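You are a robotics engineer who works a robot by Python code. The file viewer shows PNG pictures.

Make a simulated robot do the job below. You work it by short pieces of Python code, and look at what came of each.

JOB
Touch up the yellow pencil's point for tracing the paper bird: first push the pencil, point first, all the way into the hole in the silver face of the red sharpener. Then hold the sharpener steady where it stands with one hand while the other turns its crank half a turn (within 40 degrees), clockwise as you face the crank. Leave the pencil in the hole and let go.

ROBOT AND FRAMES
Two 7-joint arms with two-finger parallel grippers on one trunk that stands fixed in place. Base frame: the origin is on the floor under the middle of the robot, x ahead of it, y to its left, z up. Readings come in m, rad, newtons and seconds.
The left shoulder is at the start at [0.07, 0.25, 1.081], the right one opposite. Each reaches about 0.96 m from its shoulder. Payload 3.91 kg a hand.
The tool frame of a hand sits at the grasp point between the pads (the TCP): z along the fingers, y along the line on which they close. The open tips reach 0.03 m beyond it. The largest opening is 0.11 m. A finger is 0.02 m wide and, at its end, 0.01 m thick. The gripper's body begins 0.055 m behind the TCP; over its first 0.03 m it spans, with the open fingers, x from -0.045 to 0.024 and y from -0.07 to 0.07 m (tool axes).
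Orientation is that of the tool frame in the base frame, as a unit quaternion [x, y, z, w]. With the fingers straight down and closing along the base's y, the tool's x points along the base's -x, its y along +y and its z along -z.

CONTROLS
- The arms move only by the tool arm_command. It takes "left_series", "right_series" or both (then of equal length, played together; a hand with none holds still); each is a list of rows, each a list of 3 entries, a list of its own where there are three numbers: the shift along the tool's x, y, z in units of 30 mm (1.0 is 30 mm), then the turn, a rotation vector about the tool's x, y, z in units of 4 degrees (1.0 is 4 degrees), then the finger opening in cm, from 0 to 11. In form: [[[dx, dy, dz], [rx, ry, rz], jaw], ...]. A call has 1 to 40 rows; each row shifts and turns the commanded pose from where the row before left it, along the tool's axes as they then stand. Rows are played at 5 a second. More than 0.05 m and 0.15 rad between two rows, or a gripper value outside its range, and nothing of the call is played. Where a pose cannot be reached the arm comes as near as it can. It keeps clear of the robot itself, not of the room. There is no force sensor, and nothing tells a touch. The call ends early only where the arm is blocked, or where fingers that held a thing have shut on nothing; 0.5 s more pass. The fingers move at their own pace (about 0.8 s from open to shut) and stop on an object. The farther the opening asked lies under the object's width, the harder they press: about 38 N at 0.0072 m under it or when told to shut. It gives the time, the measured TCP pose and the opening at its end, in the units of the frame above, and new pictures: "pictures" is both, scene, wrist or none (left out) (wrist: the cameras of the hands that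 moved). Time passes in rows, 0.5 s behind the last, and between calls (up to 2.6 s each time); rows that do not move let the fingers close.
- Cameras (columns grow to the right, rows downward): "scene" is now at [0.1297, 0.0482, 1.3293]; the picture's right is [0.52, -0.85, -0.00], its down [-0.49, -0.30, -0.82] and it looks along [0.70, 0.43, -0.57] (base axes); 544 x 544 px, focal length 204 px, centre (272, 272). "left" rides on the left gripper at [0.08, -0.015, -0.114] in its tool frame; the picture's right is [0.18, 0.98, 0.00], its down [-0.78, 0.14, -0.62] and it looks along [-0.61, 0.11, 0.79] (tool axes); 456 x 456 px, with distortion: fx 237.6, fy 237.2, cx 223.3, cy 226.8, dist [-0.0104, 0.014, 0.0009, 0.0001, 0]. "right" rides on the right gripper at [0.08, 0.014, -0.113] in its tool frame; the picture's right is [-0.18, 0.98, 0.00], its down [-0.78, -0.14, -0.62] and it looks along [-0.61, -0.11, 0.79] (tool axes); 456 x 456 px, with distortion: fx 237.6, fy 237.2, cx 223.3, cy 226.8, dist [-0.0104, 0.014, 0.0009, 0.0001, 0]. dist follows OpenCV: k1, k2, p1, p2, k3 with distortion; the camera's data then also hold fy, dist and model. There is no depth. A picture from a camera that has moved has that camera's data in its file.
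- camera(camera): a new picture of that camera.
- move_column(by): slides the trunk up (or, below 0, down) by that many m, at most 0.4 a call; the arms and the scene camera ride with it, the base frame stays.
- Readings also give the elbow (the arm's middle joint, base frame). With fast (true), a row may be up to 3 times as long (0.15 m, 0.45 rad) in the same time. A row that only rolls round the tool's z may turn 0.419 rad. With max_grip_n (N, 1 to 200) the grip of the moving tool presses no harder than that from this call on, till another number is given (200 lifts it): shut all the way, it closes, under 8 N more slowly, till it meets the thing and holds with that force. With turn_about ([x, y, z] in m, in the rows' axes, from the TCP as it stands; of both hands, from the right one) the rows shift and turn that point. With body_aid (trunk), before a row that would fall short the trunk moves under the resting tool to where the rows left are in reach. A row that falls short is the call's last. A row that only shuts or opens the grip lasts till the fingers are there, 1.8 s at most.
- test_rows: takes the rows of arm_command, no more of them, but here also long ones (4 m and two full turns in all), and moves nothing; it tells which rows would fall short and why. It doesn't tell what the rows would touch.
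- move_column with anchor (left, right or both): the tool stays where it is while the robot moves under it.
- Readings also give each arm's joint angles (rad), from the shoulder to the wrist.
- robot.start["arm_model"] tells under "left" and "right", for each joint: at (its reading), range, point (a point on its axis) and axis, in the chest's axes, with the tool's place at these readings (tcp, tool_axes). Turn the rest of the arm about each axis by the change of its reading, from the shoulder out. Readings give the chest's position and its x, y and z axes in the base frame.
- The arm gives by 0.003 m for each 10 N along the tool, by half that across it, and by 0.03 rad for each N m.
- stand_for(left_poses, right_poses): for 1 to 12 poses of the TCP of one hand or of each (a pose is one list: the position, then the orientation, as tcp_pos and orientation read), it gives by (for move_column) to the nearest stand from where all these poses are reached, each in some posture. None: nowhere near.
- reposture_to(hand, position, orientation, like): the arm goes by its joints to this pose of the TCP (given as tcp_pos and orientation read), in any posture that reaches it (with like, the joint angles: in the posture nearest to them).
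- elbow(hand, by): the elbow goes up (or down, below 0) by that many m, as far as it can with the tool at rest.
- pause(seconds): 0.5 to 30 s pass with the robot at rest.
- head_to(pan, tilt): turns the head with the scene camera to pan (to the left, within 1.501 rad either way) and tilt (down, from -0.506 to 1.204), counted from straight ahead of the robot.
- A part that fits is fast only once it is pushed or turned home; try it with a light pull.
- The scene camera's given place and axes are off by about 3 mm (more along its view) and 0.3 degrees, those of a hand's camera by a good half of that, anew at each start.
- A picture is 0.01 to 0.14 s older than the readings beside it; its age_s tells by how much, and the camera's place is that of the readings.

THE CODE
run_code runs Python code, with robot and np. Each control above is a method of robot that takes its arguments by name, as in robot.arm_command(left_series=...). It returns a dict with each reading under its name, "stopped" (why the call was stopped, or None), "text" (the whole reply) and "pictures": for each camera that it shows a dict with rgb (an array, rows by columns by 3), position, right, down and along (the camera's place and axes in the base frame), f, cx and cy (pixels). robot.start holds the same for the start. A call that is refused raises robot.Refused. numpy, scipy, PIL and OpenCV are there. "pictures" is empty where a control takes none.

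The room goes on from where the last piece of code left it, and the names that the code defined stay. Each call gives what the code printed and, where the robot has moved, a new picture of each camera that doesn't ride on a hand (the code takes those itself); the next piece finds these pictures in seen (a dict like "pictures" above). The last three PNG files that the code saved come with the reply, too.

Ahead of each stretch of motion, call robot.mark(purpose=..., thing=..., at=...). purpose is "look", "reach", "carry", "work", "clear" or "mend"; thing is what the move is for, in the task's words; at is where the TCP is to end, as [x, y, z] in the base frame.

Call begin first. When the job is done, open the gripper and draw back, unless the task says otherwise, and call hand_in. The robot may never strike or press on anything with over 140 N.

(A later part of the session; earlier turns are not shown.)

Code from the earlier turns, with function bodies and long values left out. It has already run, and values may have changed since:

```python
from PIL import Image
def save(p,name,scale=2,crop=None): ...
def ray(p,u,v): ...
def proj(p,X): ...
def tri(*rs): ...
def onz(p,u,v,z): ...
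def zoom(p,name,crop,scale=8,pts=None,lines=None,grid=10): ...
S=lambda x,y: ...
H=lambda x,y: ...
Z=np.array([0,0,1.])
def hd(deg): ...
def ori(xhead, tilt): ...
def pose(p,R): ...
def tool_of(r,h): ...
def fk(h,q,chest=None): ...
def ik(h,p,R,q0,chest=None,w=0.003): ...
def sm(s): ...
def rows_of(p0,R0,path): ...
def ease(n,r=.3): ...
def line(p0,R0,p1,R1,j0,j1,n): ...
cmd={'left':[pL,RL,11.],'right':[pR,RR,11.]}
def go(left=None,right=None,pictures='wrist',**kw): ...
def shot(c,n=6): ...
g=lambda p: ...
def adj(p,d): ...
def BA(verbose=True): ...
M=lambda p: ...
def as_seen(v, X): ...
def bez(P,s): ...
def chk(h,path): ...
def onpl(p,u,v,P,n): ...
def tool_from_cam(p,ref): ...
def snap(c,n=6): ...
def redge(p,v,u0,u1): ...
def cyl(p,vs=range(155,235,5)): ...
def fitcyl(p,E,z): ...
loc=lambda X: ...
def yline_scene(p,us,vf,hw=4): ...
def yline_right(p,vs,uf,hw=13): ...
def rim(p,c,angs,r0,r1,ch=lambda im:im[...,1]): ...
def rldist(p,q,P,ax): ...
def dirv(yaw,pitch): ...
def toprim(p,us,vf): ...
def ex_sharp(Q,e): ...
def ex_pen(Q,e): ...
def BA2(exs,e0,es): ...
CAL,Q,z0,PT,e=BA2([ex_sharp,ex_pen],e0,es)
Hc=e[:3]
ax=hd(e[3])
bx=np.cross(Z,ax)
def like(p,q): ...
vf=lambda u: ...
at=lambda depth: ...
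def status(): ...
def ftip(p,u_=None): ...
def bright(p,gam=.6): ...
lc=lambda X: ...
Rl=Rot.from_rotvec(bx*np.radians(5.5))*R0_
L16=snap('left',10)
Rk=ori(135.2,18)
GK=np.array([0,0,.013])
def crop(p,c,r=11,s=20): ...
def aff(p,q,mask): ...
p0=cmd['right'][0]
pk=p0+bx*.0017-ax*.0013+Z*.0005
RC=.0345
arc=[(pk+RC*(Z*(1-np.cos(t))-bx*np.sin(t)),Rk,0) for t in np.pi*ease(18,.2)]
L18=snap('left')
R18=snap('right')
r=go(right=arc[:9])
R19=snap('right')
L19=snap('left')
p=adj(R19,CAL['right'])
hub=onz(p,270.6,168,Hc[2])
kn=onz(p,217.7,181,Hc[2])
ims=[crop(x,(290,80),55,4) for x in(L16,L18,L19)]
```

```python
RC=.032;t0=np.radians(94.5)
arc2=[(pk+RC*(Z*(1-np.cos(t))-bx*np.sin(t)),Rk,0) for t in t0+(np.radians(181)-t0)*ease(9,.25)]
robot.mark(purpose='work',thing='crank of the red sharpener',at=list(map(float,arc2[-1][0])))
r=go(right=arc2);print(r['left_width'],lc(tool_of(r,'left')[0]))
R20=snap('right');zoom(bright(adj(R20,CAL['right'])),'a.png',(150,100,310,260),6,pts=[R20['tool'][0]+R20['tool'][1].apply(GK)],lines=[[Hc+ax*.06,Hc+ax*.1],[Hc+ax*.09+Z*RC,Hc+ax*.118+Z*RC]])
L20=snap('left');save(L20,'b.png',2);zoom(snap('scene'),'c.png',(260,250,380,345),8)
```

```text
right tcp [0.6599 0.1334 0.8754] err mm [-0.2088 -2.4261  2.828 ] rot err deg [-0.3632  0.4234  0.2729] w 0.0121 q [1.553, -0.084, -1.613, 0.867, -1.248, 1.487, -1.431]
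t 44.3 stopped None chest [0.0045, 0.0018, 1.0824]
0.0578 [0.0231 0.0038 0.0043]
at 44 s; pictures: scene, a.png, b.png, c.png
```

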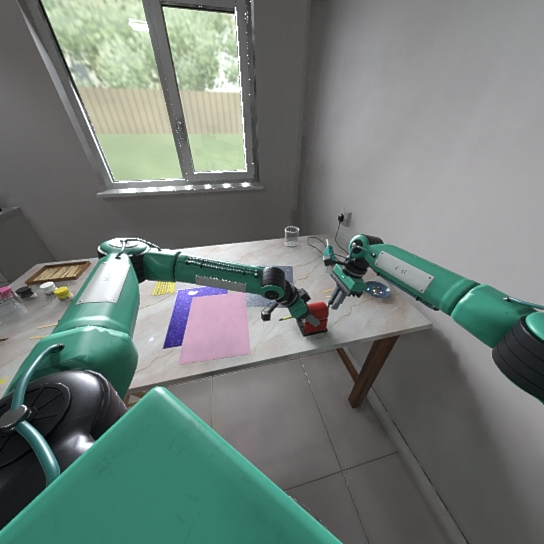

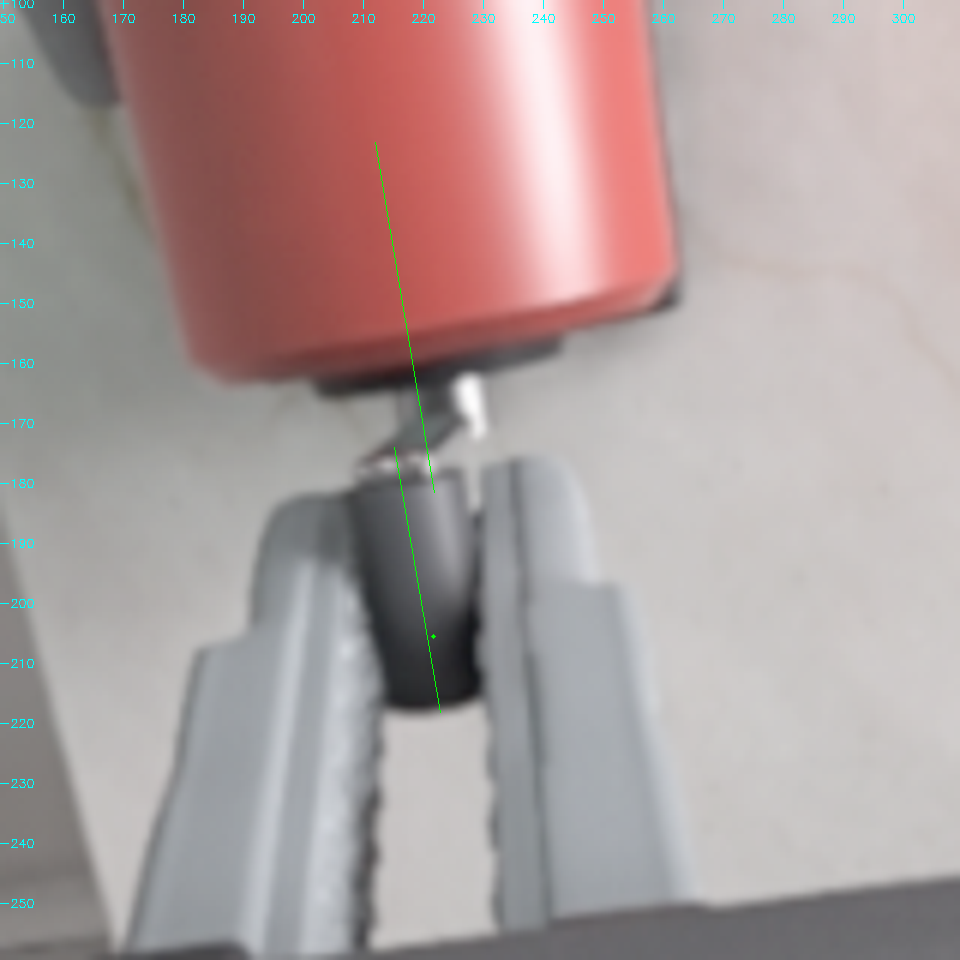

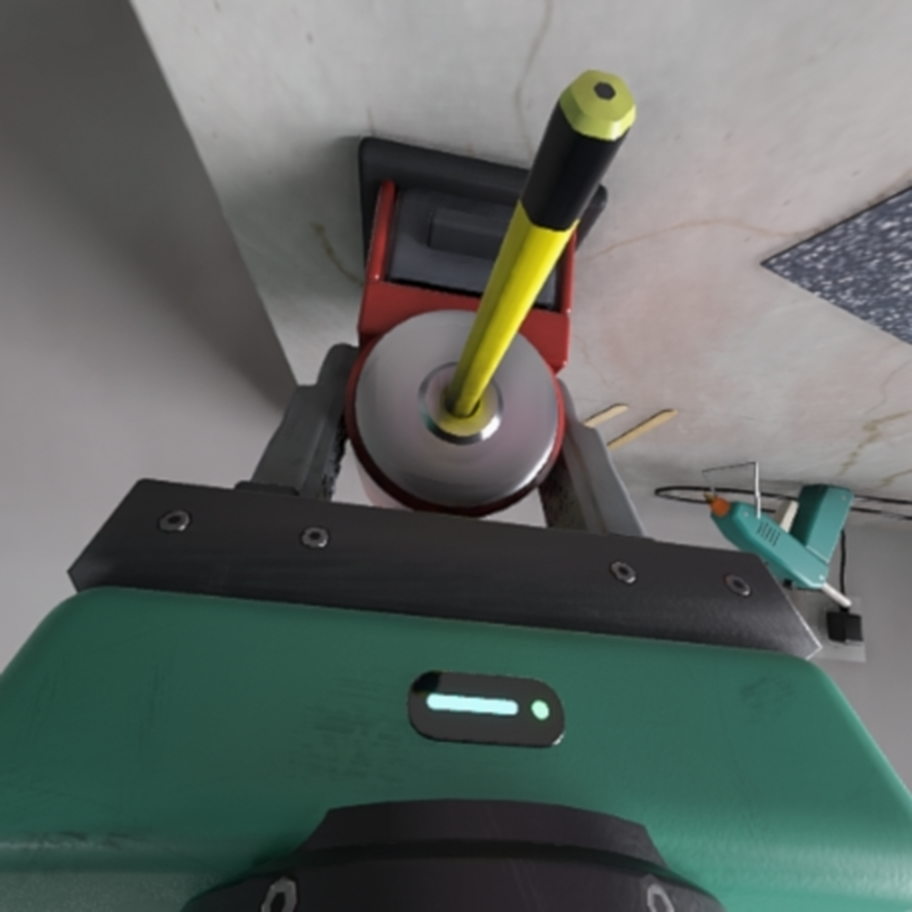

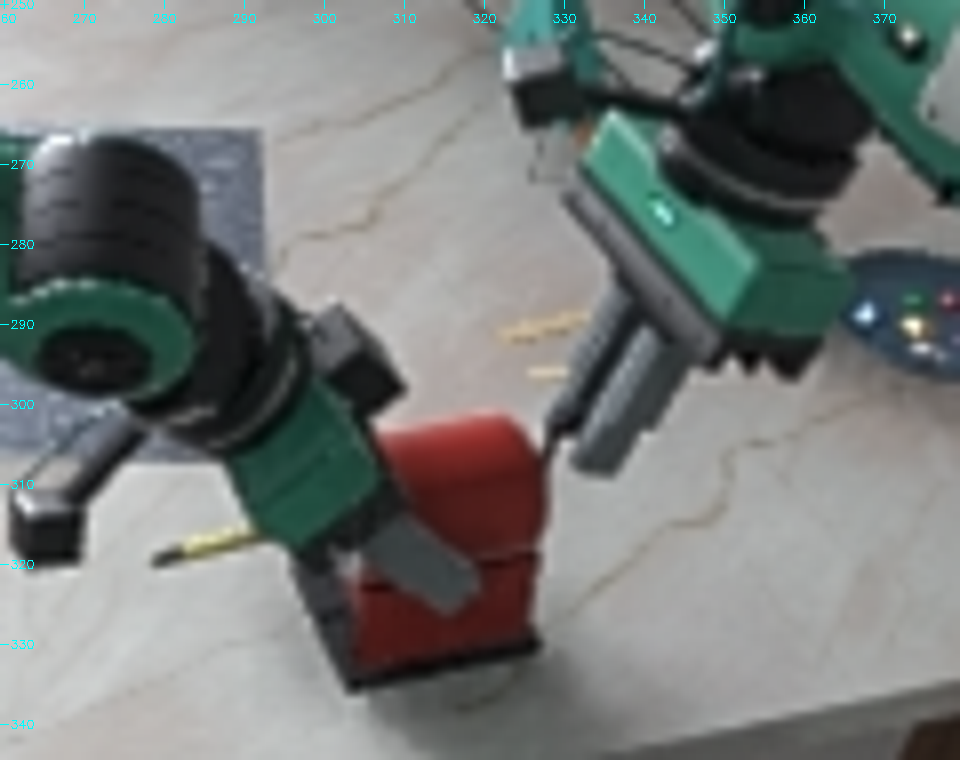

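```python
p0=cmd['right'][0];p1=p0+ax*.05+Z*.10-bx*.045
path=[(p0,Rk,4.5)]+[(bez([p0,p0-Rk.apply([0,0,.09]),p1],s_),Rk,4.5+2.5*s_) for s_ in ease(8)]
chk('right',path)
robot.mark(purpose='clear',thing='crank of the red sharpener',at=list(map(float,p1)))
r=go(right=path)
R21=snap('right');save(R21,'a.png',2);L21=snap('left');save(L21,'b.png',2)
```

```text
9 max step 0.026300797875854893 max turn 0.0 every row is in reach
right tcp [0.6624 0.0675 0.9714] err mm [-1.4276 -1.1608 -1.172 ] rot err deg [-0.2036 -0.3769  0.1658] w 0.0693 q [1.676, 0.084, -1.545, 1.031, -1.199, 1.595, -1.395]
t 46.9 stopped None chest [0.0047, 0.0016, 1.0824]
at 47 s; pictures: scene, a.png, b.png
```

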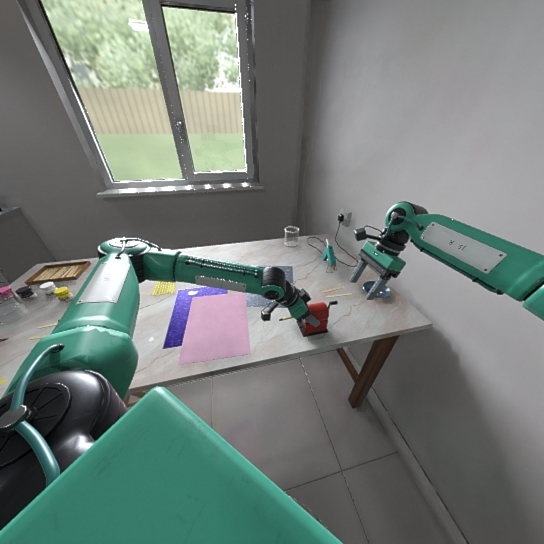

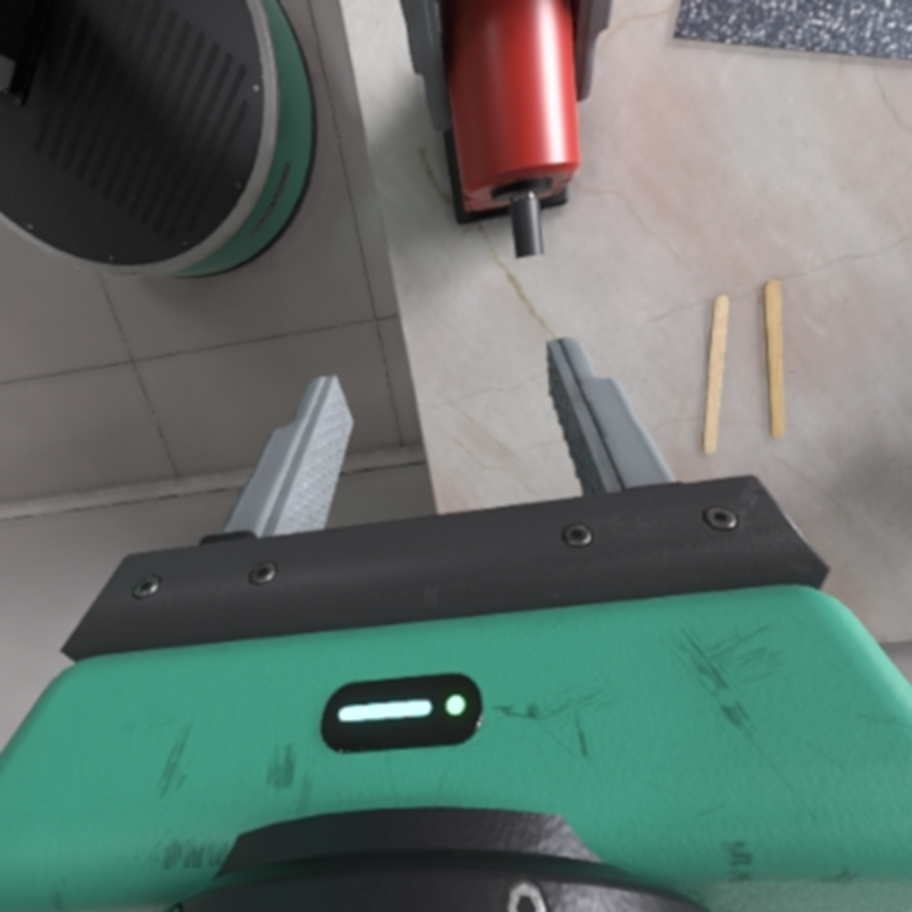

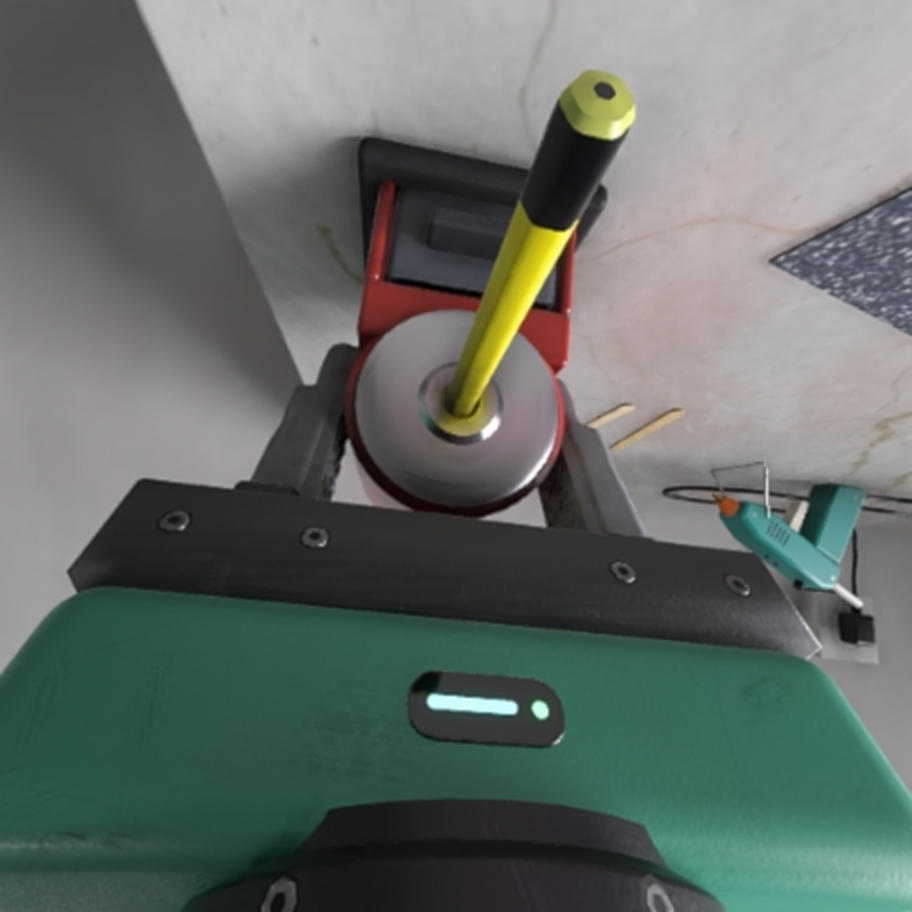

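```python
p0=cmd['left'][0];p1=p0-ax*.07+Z*.135
path=[(p0,Rl,9)]+[(bez([p0,p0+Z*.07-ax*.02,p1],s_),Rl,9) for s_ in ease(8)]
chk('left',path)
robot.mark(purpose='clear',thing='red sharpener',at=list(map(float,p1)))
r=go(left=path)
R22=snap('right');L22=snap('left');S22=snap('scene')
p=adj(R22,CAL['right']);zoom(bright(p),'a.png',(210,50,310,140),9,lines=[[Hc+ax*.08,Hc+ax*.095],[Hc+ax*.094+Z*RC,Hc+ax*.118+Z*RC]])
zoom(adj(L22,CAL['left']),'b.png',(130,0,370,240),4,pts=[Hc,PT['bA'],PT['bB'],Hc-ax*.08-Z*.004])
zoom(adj(S22,CAL['scene']),'c.png',(265,280,350,345),12)
```

```text
9 max step 0.027842719179178205 max turn 0.0 every row is in reach
left tcp [0.5437 0.2461 0.9709] err mm [-2.1533  1.4024  2.8869] rot err deg [-0.0646  0.2106 -0.1501] w 0.0898 q [1.759, 1.223, -1.676, 2.176, 1.524, -0.906, 0.218]
t 49.9 stopped None chest [0.0045, 0.0014, 1.08]
at 50 s; pictures: scene, a.png, b.png, c.png
```

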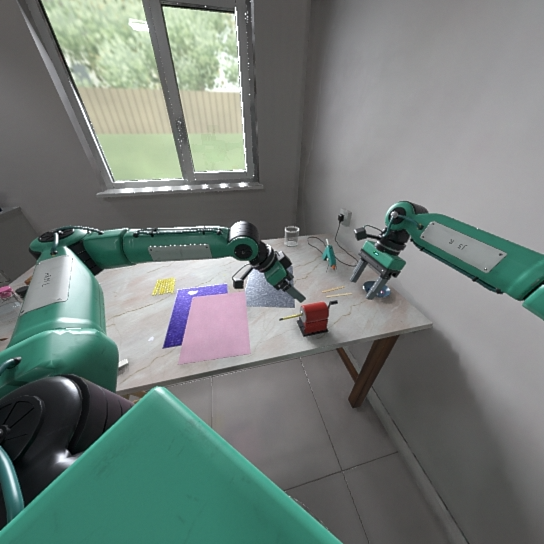

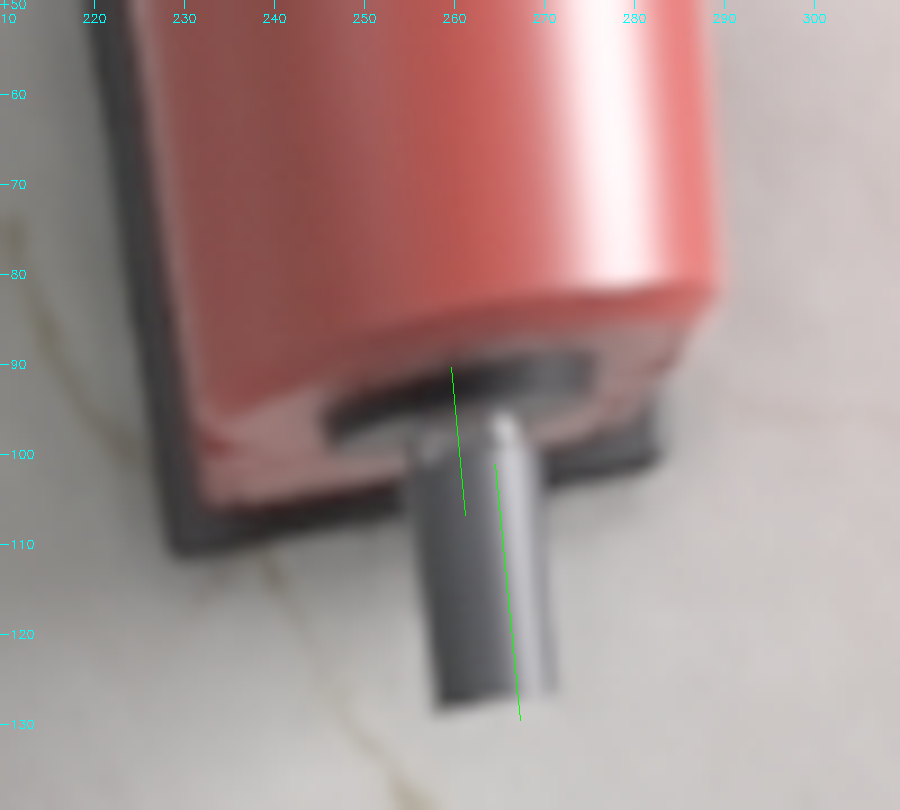

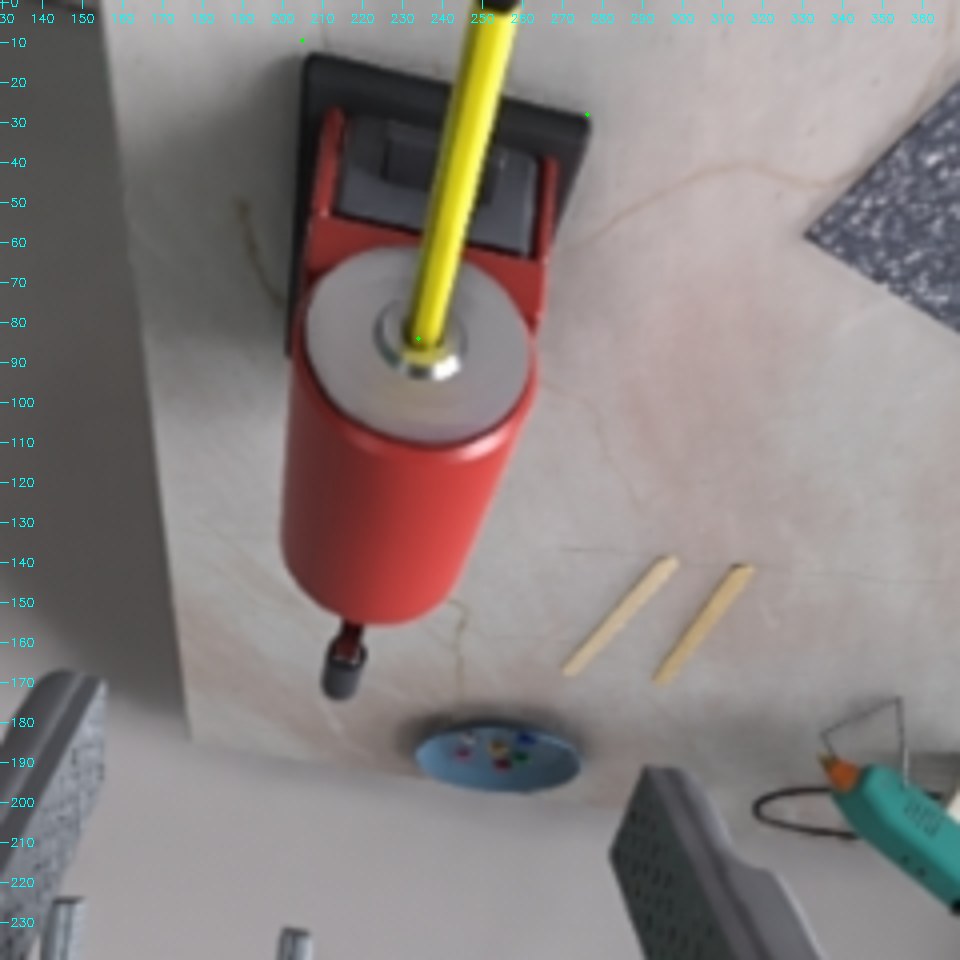

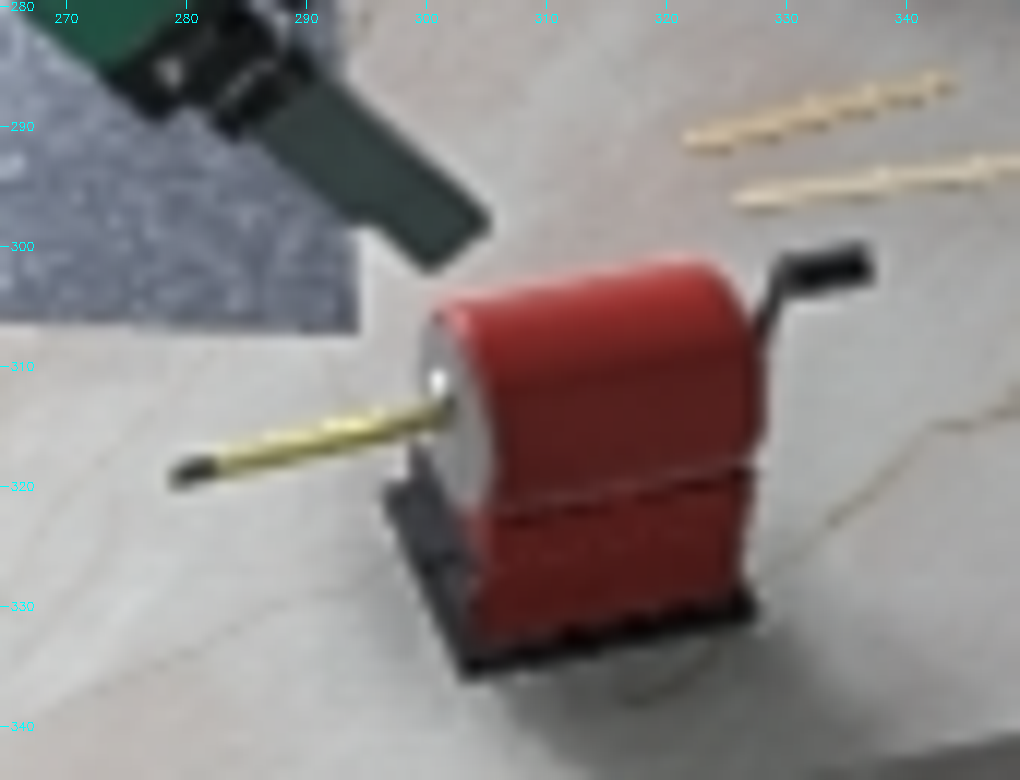

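Request:
hand_in()

```text
Handed in.
```

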